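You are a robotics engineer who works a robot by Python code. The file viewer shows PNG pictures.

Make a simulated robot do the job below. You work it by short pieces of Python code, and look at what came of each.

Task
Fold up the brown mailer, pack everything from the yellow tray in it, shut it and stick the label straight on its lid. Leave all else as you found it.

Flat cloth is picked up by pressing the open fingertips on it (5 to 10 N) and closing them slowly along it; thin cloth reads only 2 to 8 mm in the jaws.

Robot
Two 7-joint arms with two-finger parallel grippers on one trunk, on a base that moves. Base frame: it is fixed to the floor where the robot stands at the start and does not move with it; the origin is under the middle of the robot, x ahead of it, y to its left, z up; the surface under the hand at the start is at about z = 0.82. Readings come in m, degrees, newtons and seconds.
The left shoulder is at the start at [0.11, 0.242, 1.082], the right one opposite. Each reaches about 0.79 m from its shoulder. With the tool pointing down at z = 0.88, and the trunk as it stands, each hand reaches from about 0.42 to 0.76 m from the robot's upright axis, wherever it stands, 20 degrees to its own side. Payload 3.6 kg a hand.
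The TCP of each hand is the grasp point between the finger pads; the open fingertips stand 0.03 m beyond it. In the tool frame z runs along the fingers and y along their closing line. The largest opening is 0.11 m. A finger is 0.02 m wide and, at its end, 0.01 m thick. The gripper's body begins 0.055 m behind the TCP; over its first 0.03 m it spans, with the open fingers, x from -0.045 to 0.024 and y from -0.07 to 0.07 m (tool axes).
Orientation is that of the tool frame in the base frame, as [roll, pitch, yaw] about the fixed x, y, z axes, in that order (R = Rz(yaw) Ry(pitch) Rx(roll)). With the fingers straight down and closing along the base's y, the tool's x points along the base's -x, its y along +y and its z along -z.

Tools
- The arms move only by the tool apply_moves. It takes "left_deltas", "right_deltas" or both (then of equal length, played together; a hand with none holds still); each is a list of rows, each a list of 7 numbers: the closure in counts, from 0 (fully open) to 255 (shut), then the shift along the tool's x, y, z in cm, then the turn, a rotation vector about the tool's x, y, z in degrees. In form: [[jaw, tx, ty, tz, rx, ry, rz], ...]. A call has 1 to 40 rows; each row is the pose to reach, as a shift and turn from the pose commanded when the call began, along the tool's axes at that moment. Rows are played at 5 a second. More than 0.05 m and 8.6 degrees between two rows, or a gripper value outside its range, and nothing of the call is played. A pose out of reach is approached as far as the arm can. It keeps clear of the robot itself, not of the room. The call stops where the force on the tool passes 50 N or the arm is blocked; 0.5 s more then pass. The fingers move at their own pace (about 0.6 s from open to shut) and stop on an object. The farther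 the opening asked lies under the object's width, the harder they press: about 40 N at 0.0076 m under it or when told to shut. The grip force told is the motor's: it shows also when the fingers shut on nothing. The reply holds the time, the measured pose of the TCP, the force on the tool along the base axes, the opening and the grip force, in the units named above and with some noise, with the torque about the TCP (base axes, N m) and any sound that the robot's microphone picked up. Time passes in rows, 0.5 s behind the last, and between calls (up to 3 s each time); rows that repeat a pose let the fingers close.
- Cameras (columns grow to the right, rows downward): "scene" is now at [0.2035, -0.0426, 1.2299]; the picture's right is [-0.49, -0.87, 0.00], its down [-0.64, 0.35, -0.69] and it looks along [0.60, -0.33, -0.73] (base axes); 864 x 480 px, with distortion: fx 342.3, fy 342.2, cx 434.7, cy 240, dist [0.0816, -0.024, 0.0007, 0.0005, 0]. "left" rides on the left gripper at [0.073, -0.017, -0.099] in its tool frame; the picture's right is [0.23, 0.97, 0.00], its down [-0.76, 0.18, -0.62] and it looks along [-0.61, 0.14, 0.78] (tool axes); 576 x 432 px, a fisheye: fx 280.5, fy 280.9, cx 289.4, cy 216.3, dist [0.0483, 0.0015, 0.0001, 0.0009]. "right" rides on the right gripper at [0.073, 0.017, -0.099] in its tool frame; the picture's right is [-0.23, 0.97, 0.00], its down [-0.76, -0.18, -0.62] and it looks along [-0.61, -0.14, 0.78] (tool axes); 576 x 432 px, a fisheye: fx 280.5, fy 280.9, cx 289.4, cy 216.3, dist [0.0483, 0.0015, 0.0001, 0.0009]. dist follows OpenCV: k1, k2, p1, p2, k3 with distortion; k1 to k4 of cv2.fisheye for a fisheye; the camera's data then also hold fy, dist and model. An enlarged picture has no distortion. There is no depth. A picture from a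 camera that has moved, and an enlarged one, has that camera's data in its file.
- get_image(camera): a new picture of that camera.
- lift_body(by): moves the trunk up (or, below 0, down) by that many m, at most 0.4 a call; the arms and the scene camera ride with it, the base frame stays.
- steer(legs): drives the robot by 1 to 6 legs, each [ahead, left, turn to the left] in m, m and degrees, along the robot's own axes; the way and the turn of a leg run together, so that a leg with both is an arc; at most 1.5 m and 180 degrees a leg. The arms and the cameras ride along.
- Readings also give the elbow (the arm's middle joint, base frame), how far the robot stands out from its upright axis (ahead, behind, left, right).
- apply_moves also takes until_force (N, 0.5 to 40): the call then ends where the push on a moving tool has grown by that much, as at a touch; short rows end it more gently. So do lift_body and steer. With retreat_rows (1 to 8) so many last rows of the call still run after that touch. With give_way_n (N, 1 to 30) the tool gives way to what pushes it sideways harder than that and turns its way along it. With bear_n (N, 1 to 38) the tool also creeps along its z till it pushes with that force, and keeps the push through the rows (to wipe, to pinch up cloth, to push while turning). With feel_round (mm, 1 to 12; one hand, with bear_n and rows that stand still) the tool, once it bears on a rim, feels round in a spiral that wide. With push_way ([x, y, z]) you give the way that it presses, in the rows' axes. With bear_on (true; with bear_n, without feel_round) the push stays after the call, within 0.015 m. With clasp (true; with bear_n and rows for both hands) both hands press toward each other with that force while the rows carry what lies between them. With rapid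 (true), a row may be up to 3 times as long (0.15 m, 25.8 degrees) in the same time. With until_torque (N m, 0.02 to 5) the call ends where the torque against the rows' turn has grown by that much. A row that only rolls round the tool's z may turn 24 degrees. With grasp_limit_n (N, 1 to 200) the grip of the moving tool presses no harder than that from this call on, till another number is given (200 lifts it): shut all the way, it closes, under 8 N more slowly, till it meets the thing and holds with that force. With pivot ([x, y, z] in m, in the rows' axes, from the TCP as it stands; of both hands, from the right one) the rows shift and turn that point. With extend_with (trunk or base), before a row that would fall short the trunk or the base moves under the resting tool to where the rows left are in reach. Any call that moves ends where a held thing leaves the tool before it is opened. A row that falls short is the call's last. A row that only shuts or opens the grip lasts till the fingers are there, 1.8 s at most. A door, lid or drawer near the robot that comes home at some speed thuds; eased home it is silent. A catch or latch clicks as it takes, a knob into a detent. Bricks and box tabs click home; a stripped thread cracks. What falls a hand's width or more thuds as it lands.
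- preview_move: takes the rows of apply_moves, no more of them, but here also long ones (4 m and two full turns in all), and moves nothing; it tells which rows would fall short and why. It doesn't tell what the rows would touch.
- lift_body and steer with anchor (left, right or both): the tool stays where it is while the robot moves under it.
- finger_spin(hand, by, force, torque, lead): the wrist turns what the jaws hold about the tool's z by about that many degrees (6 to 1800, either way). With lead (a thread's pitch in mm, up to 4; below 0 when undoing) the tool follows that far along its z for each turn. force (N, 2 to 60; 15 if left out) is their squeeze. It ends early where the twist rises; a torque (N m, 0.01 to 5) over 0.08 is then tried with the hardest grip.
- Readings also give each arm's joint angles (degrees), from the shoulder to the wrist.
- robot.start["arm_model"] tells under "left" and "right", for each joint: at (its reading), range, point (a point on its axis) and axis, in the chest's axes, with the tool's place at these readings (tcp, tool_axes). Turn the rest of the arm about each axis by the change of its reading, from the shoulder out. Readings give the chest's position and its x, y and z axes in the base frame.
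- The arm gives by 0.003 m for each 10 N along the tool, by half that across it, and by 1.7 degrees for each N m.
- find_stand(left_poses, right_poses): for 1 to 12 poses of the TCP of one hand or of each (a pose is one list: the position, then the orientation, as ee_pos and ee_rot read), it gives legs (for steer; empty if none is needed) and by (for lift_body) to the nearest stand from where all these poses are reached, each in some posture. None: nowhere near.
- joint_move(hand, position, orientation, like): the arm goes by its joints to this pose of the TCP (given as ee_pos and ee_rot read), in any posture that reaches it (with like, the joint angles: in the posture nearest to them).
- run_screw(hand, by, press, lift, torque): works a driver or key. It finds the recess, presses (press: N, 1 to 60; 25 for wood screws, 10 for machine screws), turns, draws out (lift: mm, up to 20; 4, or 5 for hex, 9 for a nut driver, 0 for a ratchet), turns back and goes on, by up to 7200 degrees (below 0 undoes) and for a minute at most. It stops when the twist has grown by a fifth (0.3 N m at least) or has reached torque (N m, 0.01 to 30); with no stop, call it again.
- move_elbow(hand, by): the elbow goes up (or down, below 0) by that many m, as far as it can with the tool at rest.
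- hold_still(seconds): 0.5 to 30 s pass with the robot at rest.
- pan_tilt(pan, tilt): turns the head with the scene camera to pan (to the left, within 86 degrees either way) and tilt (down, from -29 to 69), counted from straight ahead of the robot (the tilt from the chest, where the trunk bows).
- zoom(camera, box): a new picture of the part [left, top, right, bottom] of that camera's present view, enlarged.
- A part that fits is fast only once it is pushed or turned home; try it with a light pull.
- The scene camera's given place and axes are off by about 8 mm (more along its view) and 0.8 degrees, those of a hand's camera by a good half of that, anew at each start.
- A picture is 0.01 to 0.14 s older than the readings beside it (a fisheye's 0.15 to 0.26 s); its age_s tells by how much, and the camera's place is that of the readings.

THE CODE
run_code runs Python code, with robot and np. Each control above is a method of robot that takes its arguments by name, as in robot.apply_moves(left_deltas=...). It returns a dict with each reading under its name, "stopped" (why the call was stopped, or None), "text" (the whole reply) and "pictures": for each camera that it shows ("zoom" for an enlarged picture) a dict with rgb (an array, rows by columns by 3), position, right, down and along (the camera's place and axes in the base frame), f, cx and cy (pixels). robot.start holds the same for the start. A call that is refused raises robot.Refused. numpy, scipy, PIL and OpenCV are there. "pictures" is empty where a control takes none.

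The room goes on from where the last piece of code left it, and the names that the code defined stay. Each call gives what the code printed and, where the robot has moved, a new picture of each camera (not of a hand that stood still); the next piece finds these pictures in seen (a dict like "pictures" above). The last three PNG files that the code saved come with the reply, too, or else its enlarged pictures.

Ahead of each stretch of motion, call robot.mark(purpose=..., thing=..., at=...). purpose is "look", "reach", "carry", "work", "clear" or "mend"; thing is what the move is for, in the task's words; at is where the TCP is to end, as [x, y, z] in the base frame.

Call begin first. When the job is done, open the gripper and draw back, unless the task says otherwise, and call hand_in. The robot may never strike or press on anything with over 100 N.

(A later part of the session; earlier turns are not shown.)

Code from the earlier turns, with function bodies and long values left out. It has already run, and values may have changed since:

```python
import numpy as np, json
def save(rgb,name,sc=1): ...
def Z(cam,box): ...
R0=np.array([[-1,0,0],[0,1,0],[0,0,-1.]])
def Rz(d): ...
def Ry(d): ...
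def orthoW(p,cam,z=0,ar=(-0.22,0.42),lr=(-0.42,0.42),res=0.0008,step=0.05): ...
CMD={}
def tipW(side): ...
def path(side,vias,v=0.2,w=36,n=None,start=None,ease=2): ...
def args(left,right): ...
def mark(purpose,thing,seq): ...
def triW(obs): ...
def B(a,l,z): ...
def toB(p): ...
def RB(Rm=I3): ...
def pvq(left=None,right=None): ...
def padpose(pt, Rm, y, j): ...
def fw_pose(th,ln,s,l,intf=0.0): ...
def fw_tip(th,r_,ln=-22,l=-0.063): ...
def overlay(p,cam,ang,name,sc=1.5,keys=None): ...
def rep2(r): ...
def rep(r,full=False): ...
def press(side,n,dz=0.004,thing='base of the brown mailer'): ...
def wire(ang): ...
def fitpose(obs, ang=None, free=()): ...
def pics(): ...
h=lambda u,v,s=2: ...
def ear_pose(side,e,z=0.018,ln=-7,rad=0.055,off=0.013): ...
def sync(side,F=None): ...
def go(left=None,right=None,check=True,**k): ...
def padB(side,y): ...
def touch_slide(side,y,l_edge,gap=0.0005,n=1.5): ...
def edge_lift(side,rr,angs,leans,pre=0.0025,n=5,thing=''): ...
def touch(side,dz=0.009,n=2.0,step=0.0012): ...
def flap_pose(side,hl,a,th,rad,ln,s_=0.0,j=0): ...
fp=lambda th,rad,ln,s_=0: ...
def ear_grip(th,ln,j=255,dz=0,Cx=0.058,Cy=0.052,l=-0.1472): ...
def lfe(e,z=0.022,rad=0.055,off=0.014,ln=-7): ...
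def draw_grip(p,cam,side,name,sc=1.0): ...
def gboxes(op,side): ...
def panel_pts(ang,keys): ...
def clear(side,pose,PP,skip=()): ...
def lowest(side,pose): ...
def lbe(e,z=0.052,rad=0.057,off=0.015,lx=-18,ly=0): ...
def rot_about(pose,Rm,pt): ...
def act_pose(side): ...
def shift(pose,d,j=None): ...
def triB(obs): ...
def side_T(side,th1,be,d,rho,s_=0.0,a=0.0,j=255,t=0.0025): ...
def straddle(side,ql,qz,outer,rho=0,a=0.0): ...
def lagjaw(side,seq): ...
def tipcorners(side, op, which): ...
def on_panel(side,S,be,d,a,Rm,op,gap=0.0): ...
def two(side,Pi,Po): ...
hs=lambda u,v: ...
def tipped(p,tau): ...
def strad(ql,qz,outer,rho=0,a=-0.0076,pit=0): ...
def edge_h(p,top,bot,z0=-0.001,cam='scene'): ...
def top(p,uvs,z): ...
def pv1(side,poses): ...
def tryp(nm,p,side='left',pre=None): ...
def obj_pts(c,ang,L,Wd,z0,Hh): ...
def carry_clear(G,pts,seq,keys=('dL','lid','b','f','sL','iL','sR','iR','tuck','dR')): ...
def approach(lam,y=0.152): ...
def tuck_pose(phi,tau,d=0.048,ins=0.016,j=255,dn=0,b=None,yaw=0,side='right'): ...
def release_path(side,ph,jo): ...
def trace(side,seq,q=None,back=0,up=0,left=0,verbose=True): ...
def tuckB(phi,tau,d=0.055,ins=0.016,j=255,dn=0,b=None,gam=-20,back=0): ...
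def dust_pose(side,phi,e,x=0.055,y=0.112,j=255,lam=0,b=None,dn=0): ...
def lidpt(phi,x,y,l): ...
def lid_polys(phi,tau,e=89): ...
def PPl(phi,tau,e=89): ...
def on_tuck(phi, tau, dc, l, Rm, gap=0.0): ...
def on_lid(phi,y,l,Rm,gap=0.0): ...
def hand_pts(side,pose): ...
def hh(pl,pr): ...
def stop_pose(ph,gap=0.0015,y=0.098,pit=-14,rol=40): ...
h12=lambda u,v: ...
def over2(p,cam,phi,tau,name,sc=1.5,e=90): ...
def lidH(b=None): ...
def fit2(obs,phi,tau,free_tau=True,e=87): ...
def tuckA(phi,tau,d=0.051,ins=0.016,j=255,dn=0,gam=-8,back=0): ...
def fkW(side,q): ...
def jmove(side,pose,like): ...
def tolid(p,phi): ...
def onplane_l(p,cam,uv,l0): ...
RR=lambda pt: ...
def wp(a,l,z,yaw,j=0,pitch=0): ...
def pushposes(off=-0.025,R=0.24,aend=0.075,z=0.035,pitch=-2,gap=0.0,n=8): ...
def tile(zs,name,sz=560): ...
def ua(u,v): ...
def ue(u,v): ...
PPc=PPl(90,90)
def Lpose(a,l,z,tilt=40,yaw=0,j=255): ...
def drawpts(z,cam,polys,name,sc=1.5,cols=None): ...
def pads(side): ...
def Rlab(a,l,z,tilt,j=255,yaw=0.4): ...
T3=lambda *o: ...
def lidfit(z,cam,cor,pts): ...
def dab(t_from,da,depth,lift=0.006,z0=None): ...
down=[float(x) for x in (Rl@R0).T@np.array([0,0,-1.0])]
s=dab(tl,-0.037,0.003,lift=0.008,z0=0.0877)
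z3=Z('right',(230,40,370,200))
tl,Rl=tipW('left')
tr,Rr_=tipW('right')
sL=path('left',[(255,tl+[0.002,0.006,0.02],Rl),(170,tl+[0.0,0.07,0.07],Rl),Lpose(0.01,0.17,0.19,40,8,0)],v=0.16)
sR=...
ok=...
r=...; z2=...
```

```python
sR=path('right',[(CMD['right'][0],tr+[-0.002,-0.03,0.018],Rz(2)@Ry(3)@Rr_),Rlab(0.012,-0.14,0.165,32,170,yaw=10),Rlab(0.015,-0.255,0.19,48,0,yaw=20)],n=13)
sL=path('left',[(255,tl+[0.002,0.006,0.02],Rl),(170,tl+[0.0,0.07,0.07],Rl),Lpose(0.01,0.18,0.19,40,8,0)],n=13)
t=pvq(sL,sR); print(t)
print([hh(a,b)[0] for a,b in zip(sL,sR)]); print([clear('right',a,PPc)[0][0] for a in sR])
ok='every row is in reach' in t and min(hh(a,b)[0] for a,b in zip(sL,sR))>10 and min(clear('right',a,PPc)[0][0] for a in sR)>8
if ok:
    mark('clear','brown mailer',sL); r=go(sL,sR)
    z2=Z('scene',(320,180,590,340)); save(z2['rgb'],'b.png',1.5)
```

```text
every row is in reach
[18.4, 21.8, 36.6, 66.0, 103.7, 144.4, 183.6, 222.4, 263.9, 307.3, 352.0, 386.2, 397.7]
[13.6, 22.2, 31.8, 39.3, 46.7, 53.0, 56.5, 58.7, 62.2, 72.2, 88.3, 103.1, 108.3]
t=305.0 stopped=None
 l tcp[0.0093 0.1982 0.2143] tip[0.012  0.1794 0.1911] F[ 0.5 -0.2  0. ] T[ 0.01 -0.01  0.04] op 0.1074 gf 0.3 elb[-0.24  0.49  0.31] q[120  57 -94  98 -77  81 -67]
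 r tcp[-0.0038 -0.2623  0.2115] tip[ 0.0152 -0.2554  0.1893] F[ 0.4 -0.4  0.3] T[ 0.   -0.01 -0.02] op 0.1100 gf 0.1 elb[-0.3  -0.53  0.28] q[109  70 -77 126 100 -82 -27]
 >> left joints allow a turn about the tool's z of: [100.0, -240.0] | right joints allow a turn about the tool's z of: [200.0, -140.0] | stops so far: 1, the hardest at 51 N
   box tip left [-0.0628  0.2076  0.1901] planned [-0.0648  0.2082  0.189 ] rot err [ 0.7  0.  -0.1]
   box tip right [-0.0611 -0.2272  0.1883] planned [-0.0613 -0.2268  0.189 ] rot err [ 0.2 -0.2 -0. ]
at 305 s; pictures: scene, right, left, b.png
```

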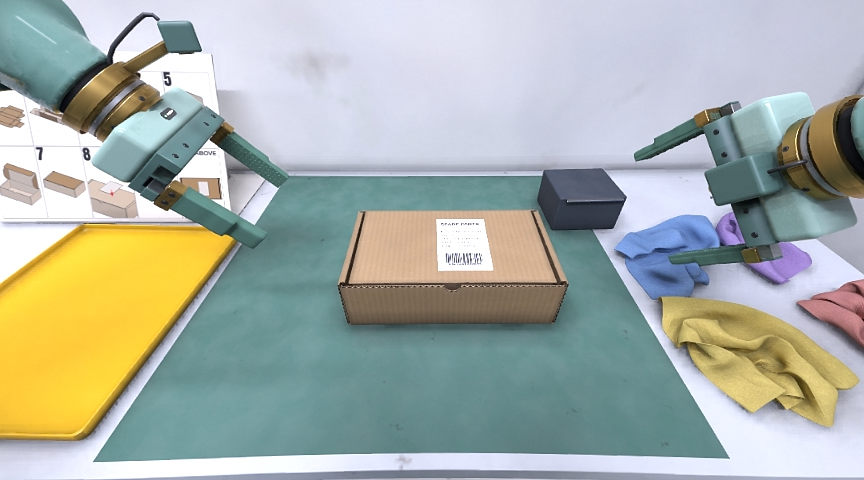

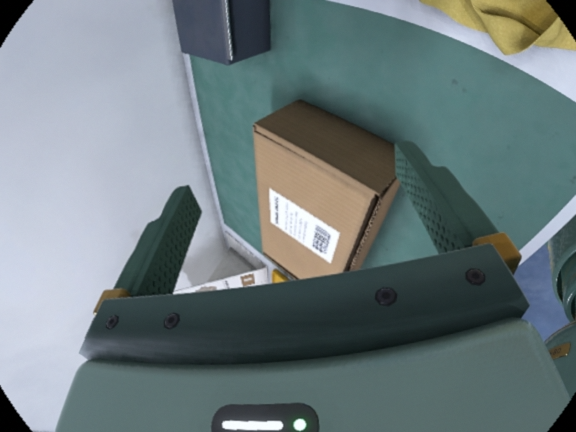

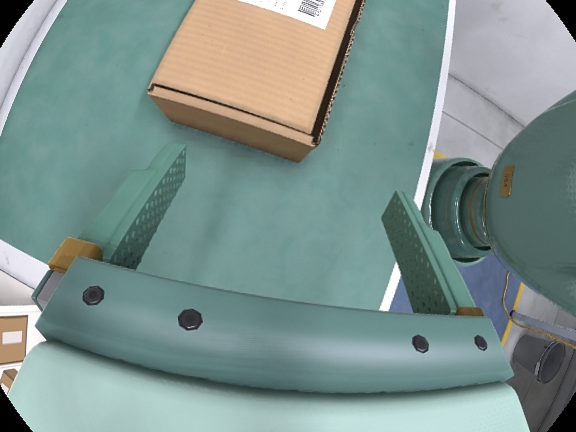

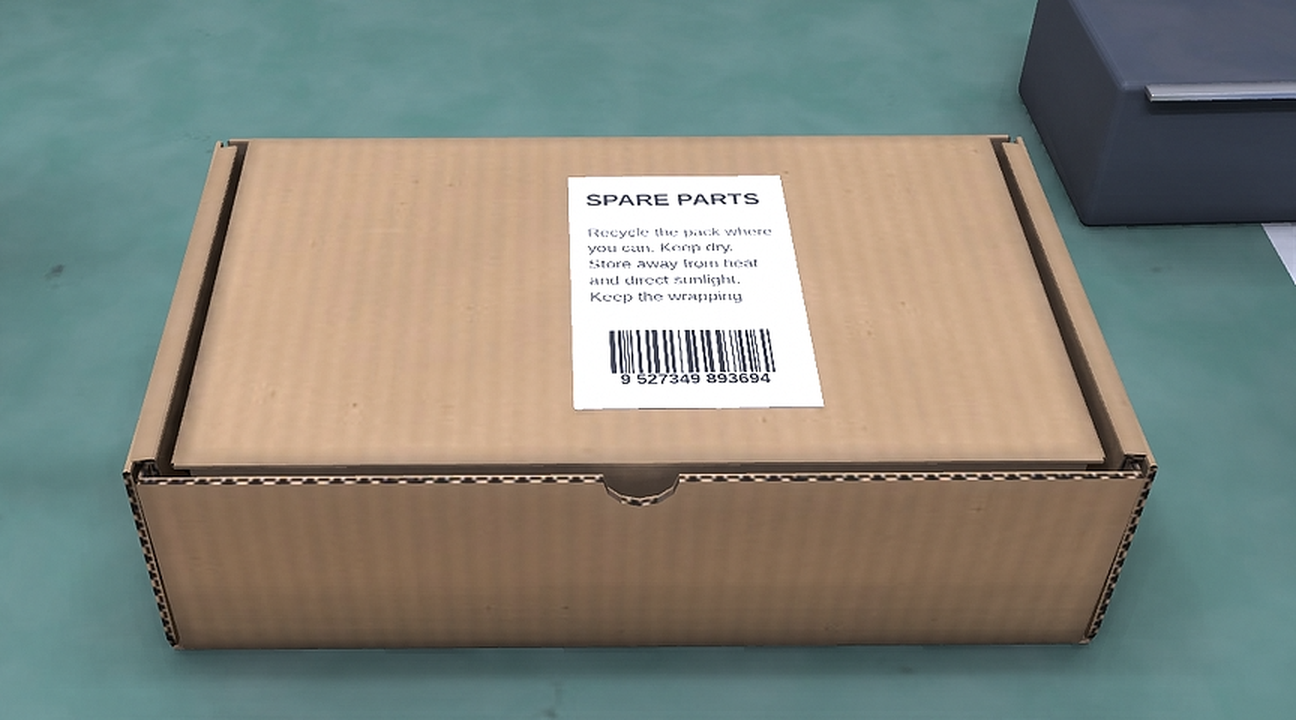

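```python
q=lidfit(z2,'scene',[(250,140),(990,136),(1104,460),(174,464)],[(568,177),(779,175),(823,406),(574,408)])
print(q,q.mean(0),'side angles',np.degrees(np.arctan2(q[0,1]-q[3,1],q[0,0]-q[3,0])),np.degrees(np.arctan2(q[1,1]-q[2,1],q[1,0]-q[2,0])))
za=Z('left',(130,0,390,180)); zb=Z('right',(235,85,420,290))
tile([za,zb],'a.png',640)
p0_=robot.start['pictures']['scene']; p1_=robot.get_image(camera='scene')['pictures']['scene']
i0=orthoW(p0_,'scene',0.0,ar=(-0.22,0.5),lr=(-0.75,0.7),res=0.0012,step=0.1); i1=orthoW(p1_,'scene',0.0,ar=(-0.22,0.5),lr=(-0.75,0.7),res=0.0012,step=0.1)
save(np.concatenate([np.asarray(i0),np.asarray(i1)],0),'b.png')
```

```text
[[ 0.0563  0.0194]
 [ 0.0569 -0.0567]
 [-0.0572 -0.0575]
 [-0.0576  0.0187]] [-0.0004 -0.019 ] side angles 0.33815584 0.41093835
[(576, 576, 3), (576, 576, 3)] [640, 640]
at 305 s; pictures: a.png, b.png
```

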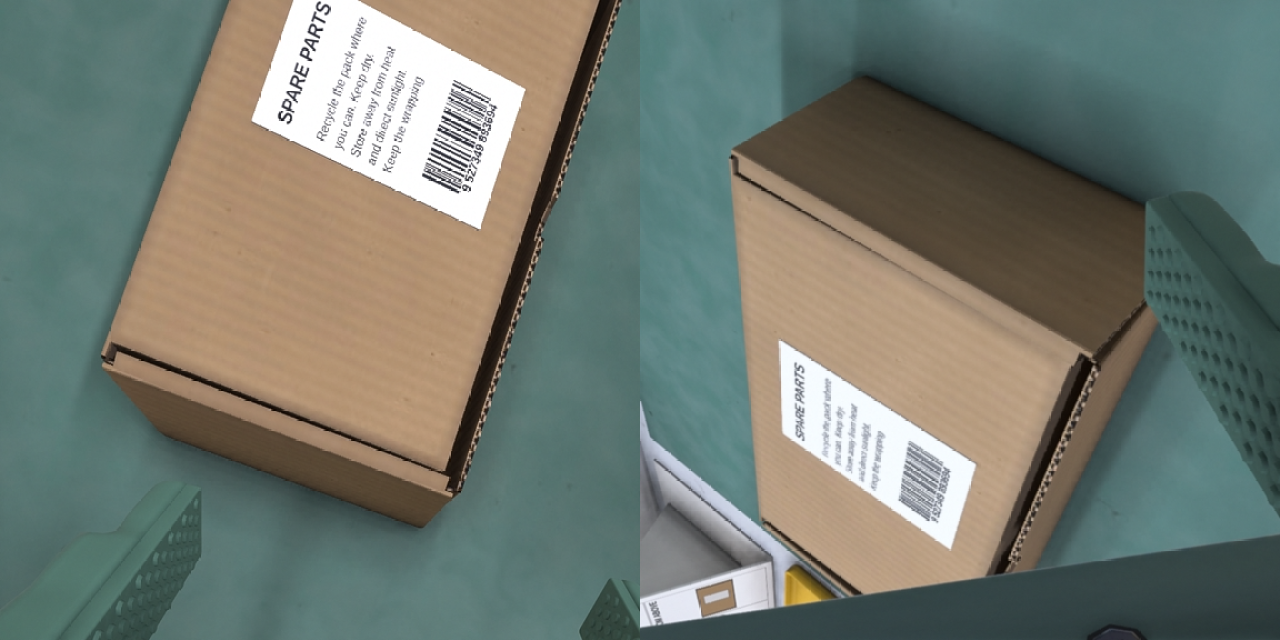

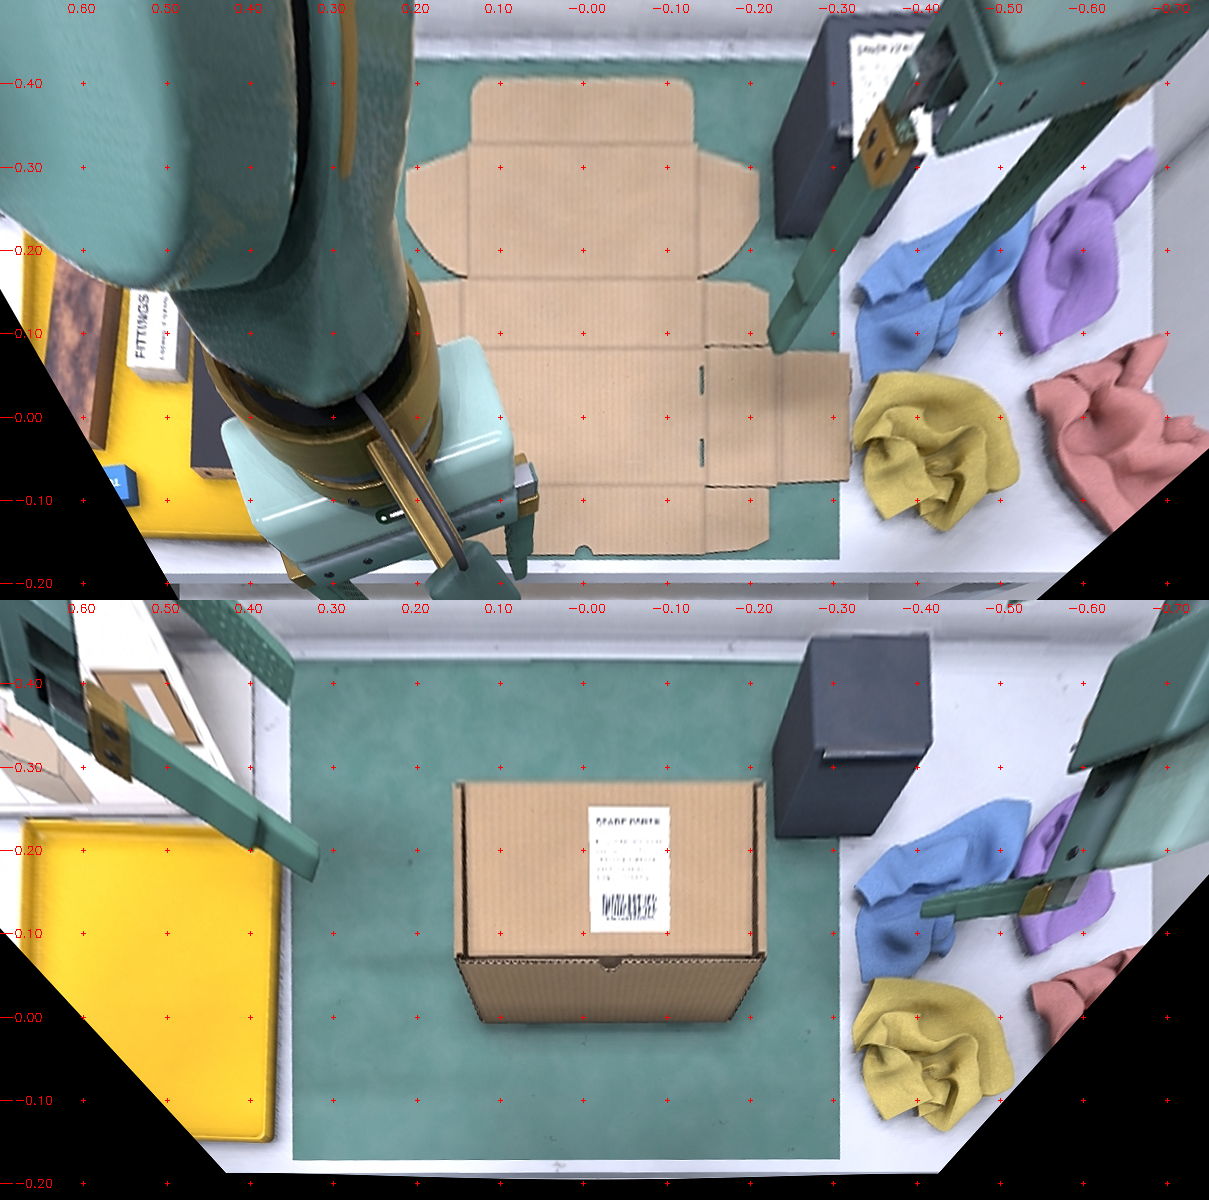

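Request:
hand_in()

```text
Handed in.
```

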